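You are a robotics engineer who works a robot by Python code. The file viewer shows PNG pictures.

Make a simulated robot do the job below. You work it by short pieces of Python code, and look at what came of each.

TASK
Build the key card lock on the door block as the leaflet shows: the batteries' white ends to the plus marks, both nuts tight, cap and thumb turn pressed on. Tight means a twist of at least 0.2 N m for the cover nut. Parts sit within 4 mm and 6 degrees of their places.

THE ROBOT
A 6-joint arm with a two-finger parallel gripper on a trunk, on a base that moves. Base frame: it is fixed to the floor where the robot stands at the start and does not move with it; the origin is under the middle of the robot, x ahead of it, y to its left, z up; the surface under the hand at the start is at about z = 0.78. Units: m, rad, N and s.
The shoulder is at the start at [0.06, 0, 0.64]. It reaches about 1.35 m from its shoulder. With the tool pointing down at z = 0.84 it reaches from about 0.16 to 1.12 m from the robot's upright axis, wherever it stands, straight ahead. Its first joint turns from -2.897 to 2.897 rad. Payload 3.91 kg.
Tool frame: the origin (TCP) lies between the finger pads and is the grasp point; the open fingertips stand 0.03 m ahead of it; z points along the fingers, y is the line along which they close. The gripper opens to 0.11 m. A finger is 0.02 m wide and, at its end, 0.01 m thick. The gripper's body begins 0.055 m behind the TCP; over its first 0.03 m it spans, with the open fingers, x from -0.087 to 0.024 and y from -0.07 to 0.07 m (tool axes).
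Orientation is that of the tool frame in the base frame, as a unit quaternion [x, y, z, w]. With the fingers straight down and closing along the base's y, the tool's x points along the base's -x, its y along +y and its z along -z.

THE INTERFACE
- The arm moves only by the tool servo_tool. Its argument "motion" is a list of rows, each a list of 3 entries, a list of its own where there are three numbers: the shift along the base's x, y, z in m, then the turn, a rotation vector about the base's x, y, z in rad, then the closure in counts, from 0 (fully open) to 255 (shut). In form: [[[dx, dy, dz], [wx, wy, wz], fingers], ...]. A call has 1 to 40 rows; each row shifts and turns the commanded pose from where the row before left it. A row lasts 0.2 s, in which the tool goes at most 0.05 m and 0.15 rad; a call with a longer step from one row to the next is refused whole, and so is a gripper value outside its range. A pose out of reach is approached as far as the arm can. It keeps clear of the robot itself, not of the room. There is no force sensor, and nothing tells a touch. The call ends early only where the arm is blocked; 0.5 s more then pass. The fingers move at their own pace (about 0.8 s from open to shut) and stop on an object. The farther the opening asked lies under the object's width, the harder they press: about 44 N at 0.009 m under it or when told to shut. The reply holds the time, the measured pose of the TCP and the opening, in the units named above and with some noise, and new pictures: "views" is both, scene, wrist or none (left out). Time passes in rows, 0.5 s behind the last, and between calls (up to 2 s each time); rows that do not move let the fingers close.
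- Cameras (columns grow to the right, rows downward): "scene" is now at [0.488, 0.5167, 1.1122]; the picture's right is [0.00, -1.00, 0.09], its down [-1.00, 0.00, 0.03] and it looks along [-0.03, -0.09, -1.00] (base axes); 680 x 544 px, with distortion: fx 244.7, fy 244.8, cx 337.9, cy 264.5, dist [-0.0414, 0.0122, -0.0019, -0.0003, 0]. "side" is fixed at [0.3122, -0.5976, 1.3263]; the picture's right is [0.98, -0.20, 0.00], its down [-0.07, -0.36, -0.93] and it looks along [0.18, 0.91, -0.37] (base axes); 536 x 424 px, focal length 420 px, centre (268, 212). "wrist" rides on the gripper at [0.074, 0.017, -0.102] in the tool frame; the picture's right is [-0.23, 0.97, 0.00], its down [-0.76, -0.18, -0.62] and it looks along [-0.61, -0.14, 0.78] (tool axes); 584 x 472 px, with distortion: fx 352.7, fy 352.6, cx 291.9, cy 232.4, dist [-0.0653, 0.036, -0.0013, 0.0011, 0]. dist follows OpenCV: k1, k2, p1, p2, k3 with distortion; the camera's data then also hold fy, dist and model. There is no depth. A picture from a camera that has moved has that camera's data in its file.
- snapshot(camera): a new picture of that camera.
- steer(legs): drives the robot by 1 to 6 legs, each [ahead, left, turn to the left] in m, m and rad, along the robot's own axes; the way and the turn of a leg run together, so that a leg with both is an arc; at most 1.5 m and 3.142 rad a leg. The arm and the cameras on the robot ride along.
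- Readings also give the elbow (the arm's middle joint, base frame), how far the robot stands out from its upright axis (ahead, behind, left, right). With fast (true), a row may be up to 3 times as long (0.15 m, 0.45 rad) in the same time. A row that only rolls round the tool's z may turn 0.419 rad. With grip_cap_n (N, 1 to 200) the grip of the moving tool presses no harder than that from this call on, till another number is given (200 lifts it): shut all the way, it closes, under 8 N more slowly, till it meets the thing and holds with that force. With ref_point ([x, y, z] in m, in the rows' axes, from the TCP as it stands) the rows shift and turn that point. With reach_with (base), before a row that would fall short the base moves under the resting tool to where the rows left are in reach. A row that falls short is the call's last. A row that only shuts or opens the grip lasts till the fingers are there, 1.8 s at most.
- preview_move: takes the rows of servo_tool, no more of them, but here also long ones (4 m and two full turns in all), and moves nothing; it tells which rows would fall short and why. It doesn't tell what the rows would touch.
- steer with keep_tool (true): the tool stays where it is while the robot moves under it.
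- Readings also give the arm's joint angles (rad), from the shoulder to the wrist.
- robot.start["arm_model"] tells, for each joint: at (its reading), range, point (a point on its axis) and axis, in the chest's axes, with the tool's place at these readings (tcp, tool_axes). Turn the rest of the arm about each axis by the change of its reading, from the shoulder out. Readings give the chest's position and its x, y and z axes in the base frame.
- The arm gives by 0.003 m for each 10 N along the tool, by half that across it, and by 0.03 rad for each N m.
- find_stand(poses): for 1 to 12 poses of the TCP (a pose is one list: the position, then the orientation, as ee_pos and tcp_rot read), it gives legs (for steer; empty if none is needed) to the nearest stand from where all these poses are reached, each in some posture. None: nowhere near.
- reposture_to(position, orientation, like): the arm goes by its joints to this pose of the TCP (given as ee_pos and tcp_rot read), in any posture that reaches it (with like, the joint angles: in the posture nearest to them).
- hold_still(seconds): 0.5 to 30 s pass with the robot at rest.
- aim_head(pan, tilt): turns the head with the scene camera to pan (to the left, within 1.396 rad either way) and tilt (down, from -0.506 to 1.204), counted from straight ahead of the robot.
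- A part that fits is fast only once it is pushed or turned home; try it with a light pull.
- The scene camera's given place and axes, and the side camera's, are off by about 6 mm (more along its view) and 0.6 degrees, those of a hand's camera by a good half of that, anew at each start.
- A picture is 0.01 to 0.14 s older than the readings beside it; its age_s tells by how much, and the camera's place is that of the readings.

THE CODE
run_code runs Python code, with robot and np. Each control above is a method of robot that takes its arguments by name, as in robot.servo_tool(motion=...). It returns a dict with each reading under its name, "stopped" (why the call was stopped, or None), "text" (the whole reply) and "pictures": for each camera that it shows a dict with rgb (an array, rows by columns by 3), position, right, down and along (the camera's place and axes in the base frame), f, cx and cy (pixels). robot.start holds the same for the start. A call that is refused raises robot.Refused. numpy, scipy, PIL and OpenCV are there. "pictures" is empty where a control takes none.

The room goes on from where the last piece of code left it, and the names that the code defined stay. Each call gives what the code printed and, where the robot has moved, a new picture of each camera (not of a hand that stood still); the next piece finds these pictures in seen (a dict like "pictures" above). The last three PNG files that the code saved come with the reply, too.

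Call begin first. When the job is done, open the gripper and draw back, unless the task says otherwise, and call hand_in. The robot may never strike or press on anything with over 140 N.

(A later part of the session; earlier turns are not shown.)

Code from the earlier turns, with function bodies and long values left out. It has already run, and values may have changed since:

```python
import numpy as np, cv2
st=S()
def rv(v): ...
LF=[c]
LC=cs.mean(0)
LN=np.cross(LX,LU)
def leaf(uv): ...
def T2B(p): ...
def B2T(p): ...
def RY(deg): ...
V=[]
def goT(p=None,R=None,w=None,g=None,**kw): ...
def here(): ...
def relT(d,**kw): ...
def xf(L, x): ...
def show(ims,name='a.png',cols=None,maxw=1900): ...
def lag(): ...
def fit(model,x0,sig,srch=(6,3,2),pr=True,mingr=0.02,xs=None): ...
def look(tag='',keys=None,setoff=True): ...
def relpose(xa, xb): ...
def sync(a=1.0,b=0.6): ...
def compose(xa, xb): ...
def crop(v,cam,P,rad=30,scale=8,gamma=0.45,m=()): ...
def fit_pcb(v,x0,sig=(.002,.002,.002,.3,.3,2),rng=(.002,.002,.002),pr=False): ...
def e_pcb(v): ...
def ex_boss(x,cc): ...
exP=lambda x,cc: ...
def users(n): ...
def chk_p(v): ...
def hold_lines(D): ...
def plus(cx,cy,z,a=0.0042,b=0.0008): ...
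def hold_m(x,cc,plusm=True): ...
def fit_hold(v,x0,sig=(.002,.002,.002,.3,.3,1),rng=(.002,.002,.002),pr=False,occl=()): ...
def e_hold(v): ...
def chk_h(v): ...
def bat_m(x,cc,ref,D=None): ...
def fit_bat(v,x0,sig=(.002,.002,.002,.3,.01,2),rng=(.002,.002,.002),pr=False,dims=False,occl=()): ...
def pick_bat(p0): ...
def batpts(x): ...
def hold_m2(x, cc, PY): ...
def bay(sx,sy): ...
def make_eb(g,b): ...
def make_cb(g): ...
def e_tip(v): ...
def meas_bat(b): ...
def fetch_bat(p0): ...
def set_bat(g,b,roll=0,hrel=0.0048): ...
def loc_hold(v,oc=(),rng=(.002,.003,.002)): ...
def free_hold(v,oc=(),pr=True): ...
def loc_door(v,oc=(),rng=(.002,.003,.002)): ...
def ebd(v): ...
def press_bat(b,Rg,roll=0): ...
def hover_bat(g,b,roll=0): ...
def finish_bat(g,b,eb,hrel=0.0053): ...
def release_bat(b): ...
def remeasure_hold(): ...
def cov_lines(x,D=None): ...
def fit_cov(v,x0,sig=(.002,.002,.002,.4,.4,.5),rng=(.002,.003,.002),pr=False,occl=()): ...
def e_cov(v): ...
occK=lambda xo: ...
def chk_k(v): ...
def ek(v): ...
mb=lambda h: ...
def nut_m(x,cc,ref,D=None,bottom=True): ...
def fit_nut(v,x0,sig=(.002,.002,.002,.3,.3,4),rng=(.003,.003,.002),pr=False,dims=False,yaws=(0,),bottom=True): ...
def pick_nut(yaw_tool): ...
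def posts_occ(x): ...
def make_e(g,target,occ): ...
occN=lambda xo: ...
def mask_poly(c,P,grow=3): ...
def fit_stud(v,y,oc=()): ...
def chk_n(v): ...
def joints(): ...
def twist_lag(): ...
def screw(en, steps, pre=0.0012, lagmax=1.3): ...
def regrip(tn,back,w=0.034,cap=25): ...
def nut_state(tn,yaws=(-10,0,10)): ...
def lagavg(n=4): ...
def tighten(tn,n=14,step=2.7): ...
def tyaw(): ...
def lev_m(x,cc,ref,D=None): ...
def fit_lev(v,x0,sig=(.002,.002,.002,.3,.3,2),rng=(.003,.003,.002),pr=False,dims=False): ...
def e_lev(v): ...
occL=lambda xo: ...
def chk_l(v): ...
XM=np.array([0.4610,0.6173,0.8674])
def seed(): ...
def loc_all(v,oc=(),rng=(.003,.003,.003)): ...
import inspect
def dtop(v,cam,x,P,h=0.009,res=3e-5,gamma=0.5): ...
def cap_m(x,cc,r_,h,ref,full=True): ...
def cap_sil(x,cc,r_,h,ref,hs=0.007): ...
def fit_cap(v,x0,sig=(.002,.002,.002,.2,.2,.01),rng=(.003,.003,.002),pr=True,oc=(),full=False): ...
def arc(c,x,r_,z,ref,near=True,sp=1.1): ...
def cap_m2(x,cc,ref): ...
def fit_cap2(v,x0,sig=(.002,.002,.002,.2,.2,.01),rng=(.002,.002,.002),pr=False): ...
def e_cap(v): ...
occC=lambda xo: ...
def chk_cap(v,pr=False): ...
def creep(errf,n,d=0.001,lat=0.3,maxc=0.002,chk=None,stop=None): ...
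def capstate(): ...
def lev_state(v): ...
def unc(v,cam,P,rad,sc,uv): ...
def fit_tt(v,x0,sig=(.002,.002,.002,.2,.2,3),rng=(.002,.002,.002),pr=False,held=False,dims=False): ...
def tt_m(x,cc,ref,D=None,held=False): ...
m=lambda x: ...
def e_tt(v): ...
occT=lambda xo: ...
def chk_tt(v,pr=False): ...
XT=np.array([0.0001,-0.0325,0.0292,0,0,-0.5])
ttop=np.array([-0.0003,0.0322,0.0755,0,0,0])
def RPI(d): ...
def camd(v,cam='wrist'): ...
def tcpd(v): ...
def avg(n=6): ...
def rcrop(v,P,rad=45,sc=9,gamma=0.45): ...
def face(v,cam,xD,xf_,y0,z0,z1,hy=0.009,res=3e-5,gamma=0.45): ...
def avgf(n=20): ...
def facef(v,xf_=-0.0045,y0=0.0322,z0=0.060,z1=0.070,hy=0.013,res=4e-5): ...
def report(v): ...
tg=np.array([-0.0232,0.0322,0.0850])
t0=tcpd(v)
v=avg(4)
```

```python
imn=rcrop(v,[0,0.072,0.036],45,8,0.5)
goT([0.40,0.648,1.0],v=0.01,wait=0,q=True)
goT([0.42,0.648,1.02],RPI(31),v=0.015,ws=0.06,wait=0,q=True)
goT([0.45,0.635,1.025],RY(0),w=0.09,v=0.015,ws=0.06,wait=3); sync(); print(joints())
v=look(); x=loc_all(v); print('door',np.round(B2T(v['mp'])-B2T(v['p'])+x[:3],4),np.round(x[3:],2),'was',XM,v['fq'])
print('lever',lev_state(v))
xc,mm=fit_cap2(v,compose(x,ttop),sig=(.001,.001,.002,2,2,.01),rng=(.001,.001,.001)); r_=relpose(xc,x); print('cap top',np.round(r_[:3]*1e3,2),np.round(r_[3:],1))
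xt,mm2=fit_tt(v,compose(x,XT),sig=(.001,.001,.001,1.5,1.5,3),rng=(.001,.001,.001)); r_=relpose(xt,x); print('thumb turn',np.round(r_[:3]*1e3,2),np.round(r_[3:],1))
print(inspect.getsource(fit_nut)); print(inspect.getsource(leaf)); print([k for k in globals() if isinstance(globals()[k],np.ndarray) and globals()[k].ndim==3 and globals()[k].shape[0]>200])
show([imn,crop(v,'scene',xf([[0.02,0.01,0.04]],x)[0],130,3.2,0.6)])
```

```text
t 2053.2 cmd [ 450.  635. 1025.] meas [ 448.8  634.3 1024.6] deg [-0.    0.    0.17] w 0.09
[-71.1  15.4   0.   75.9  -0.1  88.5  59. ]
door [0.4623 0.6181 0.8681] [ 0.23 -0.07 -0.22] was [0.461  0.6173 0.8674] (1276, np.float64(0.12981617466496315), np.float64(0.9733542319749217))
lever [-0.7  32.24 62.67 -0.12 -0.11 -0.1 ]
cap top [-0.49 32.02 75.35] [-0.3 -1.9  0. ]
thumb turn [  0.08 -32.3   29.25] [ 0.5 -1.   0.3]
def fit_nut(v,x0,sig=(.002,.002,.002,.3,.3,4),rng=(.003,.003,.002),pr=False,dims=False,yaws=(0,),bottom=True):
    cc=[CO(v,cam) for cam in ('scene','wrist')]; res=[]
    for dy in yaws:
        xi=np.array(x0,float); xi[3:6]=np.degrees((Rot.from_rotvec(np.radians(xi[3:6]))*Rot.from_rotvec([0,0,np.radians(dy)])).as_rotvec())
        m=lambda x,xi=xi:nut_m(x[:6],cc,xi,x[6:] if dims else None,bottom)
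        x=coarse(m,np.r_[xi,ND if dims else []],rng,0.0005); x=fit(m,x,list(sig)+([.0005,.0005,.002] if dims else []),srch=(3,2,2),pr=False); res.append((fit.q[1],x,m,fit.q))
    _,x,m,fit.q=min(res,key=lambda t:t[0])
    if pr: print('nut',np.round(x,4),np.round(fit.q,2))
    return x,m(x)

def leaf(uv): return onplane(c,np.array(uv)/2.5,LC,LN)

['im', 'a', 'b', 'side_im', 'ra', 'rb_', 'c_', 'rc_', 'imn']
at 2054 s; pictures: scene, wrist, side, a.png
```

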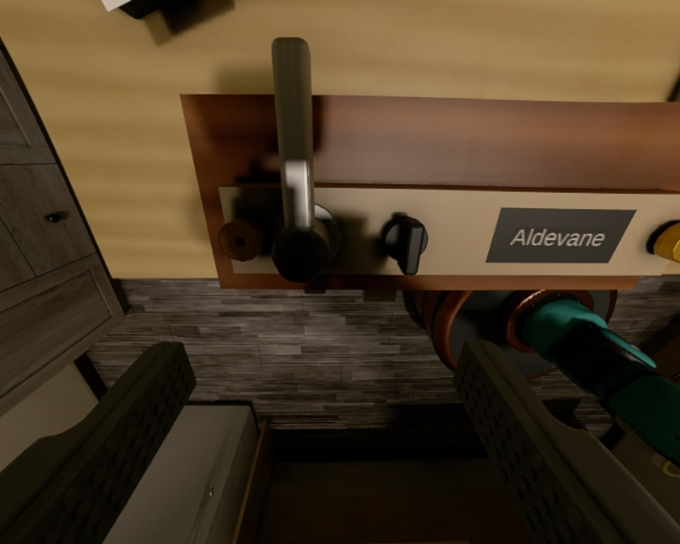

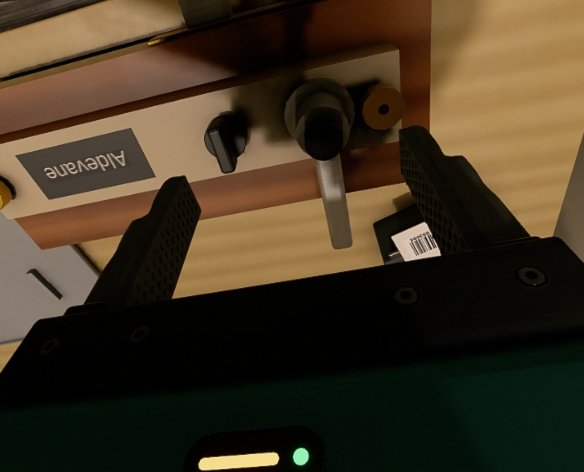

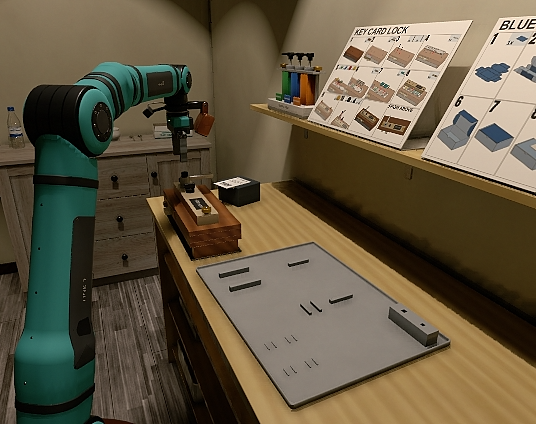

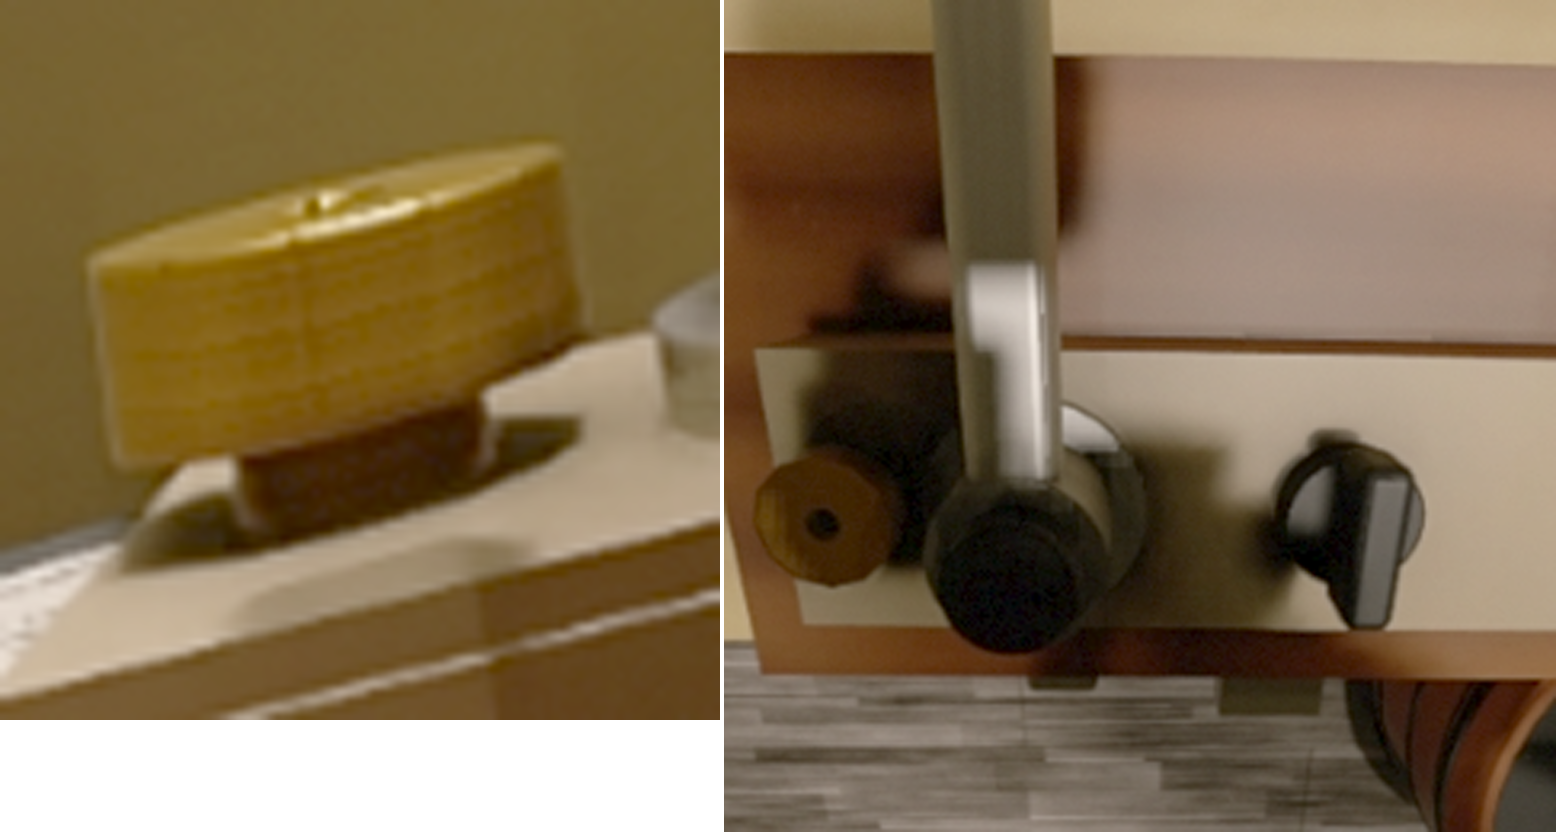

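```python
print(LC,LN,B2T(LC))
for k,o in list(globals().items()):
    if isinstance(o,dict) and ('rgb' in o or 'scene' in o) and not k.startswith('_'):
        c_0=o if 'rgb' in o else o['scene']
        if isinstance(c_0,dict) and 'along' in c_0: print(k,np.round(c_0['position'],2),np.round(c_0['along'],2))
    elif isinstance(o,(list,dict)) and len(o) and not k.startswith('_'):
        e0=next(iter(o.values())) if isinstance(o,dict) else o[0]
        if isinstance(e0,dict): print('coll',k,len(o),list(o.keys())[:12] if isinstance(o,dict) else '')
```

```text
[0.8044 0.4553 1.2465] [-0.8444 -0.2019  0.496 ] [0.8815 0.2781 1.2465]
seen [0.37 0.73 1.06] [-0.43 -0.09 -0.9 ]
v [0.37 0.73 1.06] [-0.43 -0.09 -0.9 ]
P0 [0.49 0.52 1.11] [-0.03 -0.09 -1.  ]
P1 [0.53 0.5  1.14] [ 0.48 -0.26 -0.84]
coll LF 1 
cs [0.5  0.58 0.96] [-0.05 -0.   -1.  ]
coll ims2 3 
coll hs 3 
coll V 1090 
c0 [0.61 0.15 1.03] [-0.42 -0.01 -0.91]
coll VC 20 
v0 [0.54 0.22 0.85] [-0.11  0.42 -0.9 ]
v1 [0.69 0.08 0.9 ] [-0.13  0.47 -0.87]
v2 [0.44 0.27 0.89] [-0.42 -0.11 -0.9 ]
cw [0.35 0.6  0.98] [ 0.86 -0.13 -0.49]
c2 [0.5  0.19 0.92] [-0.42 -0.01 -0.91]
c3 [0.36 0.21 1.  ] [ 0.61 -0.14 -0.78]
va [0.39 0.68 0.96] [-0.43 -0.08 -0.9 ]
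vb [0.39 0.68 0.96] [-0.43 -0.09 -0.9 ]
coll VH 2 
coll VS 2 
vv [0.37 0.48 0.97] [-0.09  0.43 -0.9 ]
coll cc 4 
vc [0.39 0.68 0.96] [-0.43 -0.09 -0.9 ]
coll vs 3 
coll VP 3 
coll VQ 4 
vA [0.34 0.63 0.99] [-0.09  0.43 -0.9 ]
vB [0.4  0.67 1.01] [-0.42 -0.1  -0.9 ]
vH1 [0.46 0.21 0.91] [ 0.09 -0.43 -0.9 ]
vH2 [0.41 0.2  0.89] [ 0.09 -0.43 -0.9 ]
vH3 [0.46 0.21 0.88] [ 0.09 -0.43 -0.9 ]
vt [0.37 0.51 0.96] [-0.09  0.42 -0.9 ]
coll VK 3 
coll cand 25 
vL1 [0.61 0.38 0.92] [-0.44 -0.05 -0.9 ]
vS [0.38 0.73 1.02] [-0.42 -0.1  -0.9 ]
vC1 [0.77 0.23 0.89] [-0.43 -0.09 -0.9 ]
vC2 [0.75 0.23 0.89] [-0.43 -0.09 -0.9 ]
vT1 [0.69 0.35 0.91] [-0.43 -0.09 -0.9 ]
vT2 [0.71 0.32 0.91] [-0.43 -0.09 -0.9 ]
vT3 [0.68 0.45 0.91] [-0.43 -0.09 -0.9 ]
vT4 [0.72 0.37 0.89] [-0.42  0.11 -0.9 ]
vG [0.3  0.73 1.03] [ 0.57  0.12 -0.81]
vG2 [0.28 0.73 1.03] [ 0.68  0.15 -0.72]
at 2054 s; pictures: none, as the robot has not moved
```

```python
o=LF[0] if isinstance(LF,list) else list(LF.values())[0]; print(o.keys())
def findpic(o):
    return o['rgb'] if 'rgb' in o else o['scene']['rgb']
im=findpic(o); show([cv2.resize(im,None,fx=2.2,fy=2.2,interpolation=cv2.INTER_CUBIC)])
print([(i,np.round(u['scene']['along'],2)) for i,u in enumerate(V) if u['scene']['along'][2]>-0.5][:30])
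```

```text
dict_keys(['position', 'right', 'down', 'along', 'f', 'cx', 'cy', 'fy', 'dist', 'model', 'age_s', 'rgb'])
[(68, array([ 0.89,  0.2 , -0.41])), (69, array([ 0.89,  0.2 , -0.41]))]
at 2054 s; pictures: a.png
```

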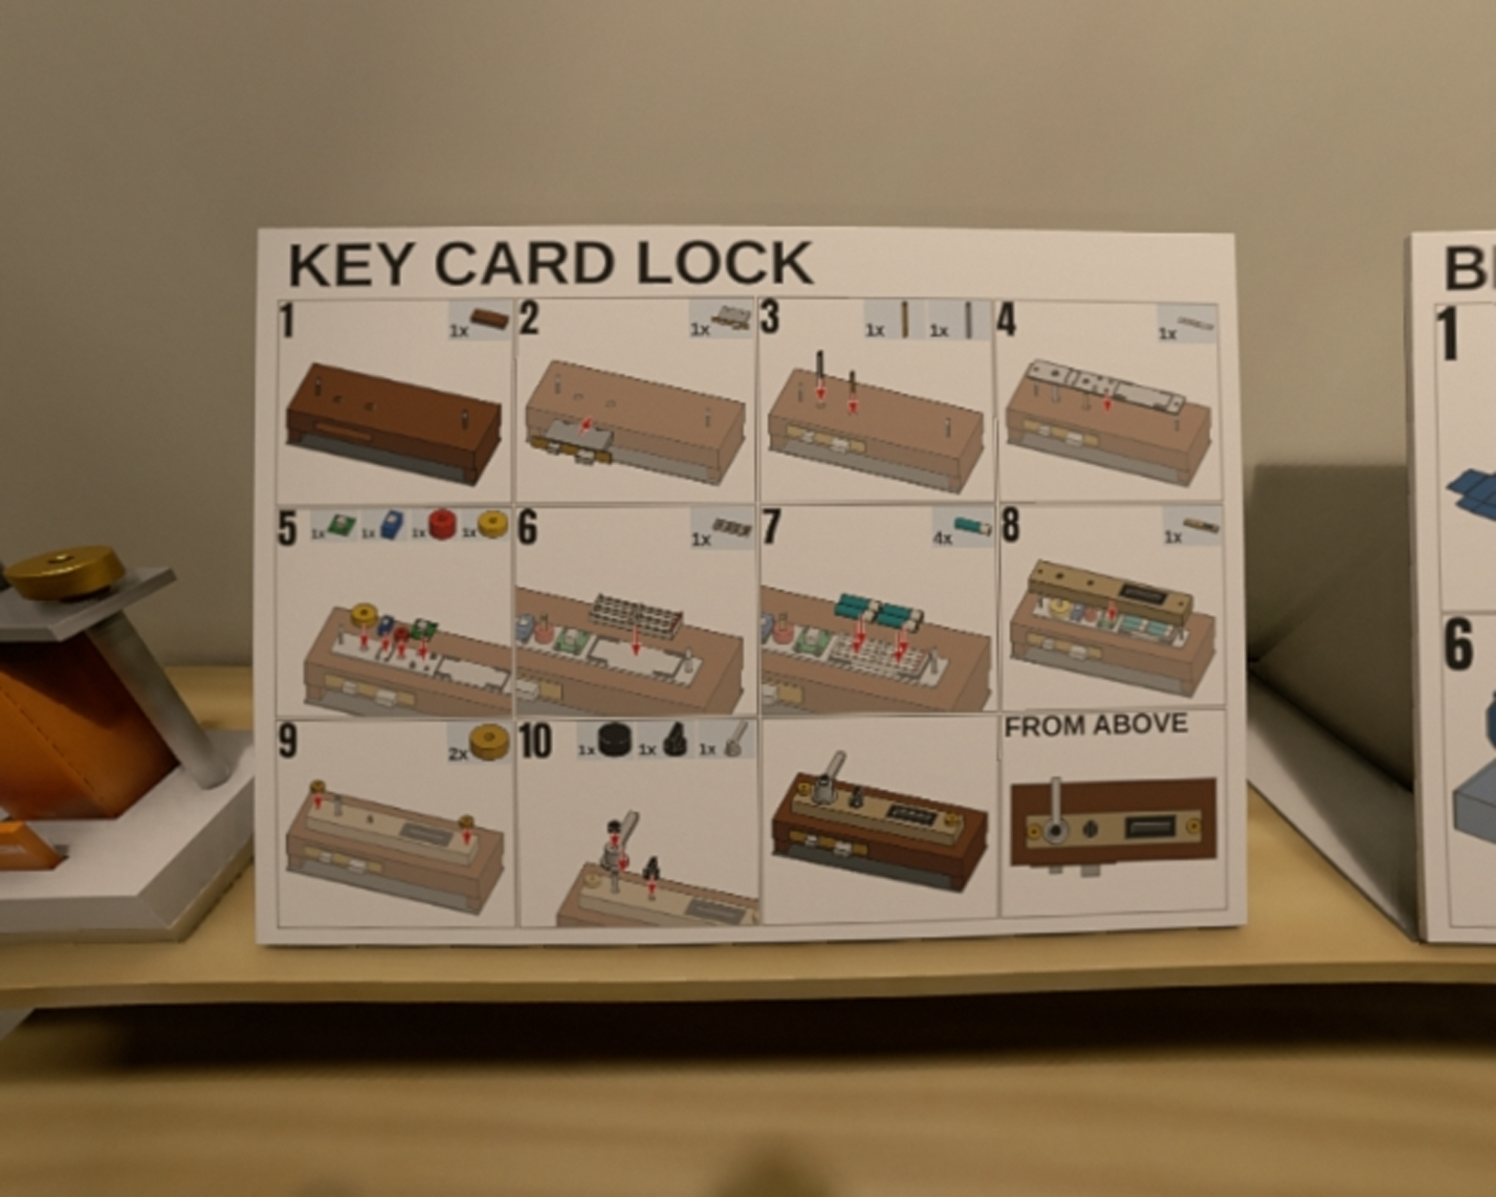

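```python
def nutchk(y):
    v=look(); x=loc_all(v); xn,mm=fit_nut(v,compose(x,np.array([0,y,0.0443,0,0,0])),rng=(.001,.001,.001),yaws=(0,10,20)); r_=relpose(xn,x); print('nut',np.round(r_[:3]*1e3,2),np.round(r_[3:5],1),np.round(fit.q,2),'door+cover fit',np.round(v['fq'],2)); return v
goT([0.46,0.688,1.015],v=0.015,wait=2,q=True); v=nutchk(0.072)
goT([0.46,0.392,1.015],v=0.03,wait=2,q=True); sync(); v=nutchk(-0.2248)
goT([0.43,0.50,1.12],w=0.11,v=0.025,wait=3,grip_cap_n=200); robot.hold_still(seconds=2)
v=look(); show([cv2.resize((255*(v['scene']['rgb']/255.)**0.7).astype(np.uint8),None,fx=2,fy=2,interpolation=cv2.INTER_CUBIC)])
```

```text
nut [-0.06 72.11 44.39] [0.1 0. ] [329.     0.54   0.64] door+cover fit [1012.      0.13    0.94]
nut [   0.16 -224.92   44.17] [-0.   0.1] [342.     0.47   0.7 ] door+cover fit [963.     0.12   0.96]
t 2060.2 cmd [ 430.  500. 1120.] meas [ 431.7  500.4 1119.4] deg [-0.18  0.02  0.03] w 0.1096
at 2063 s; pictures: scene, wrist, side, a.png
```

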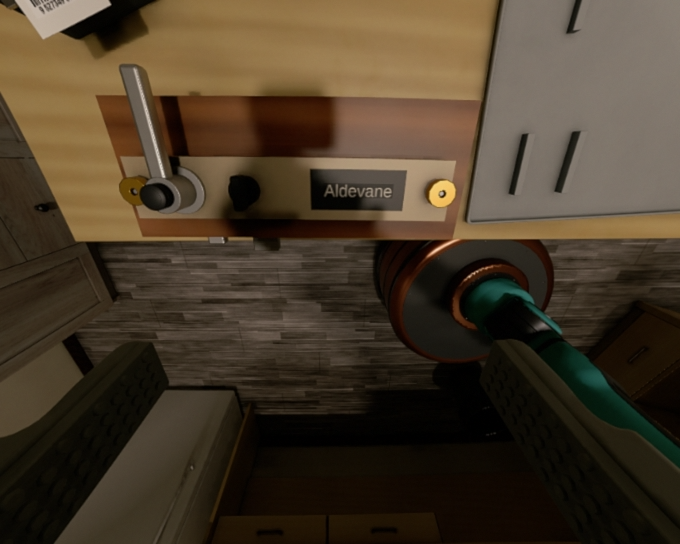

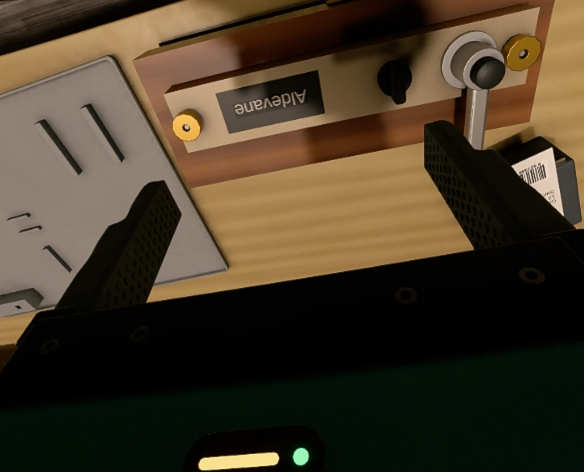

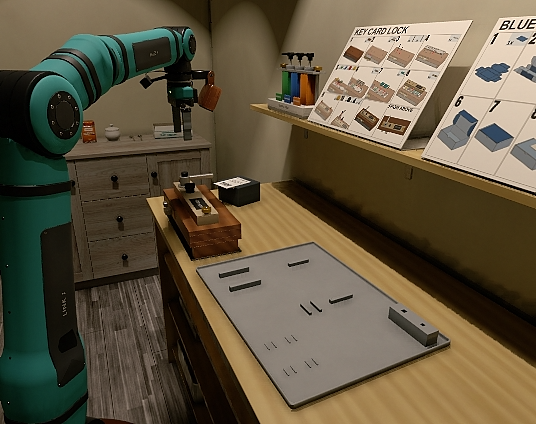

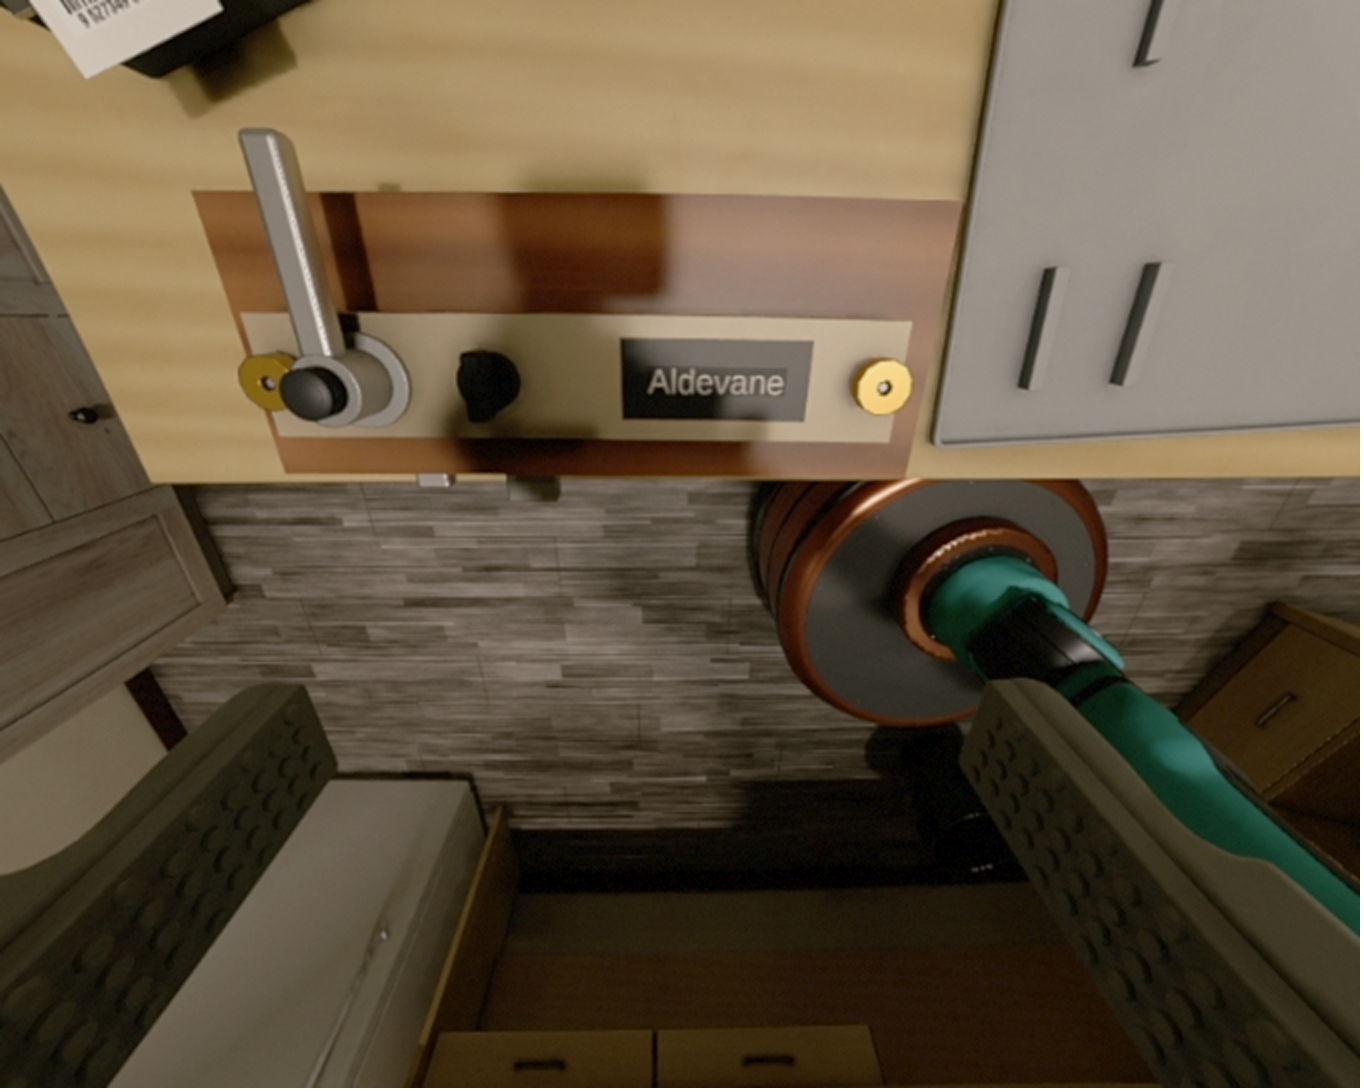

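Request:
hand_in()

```text
Handed in.
```

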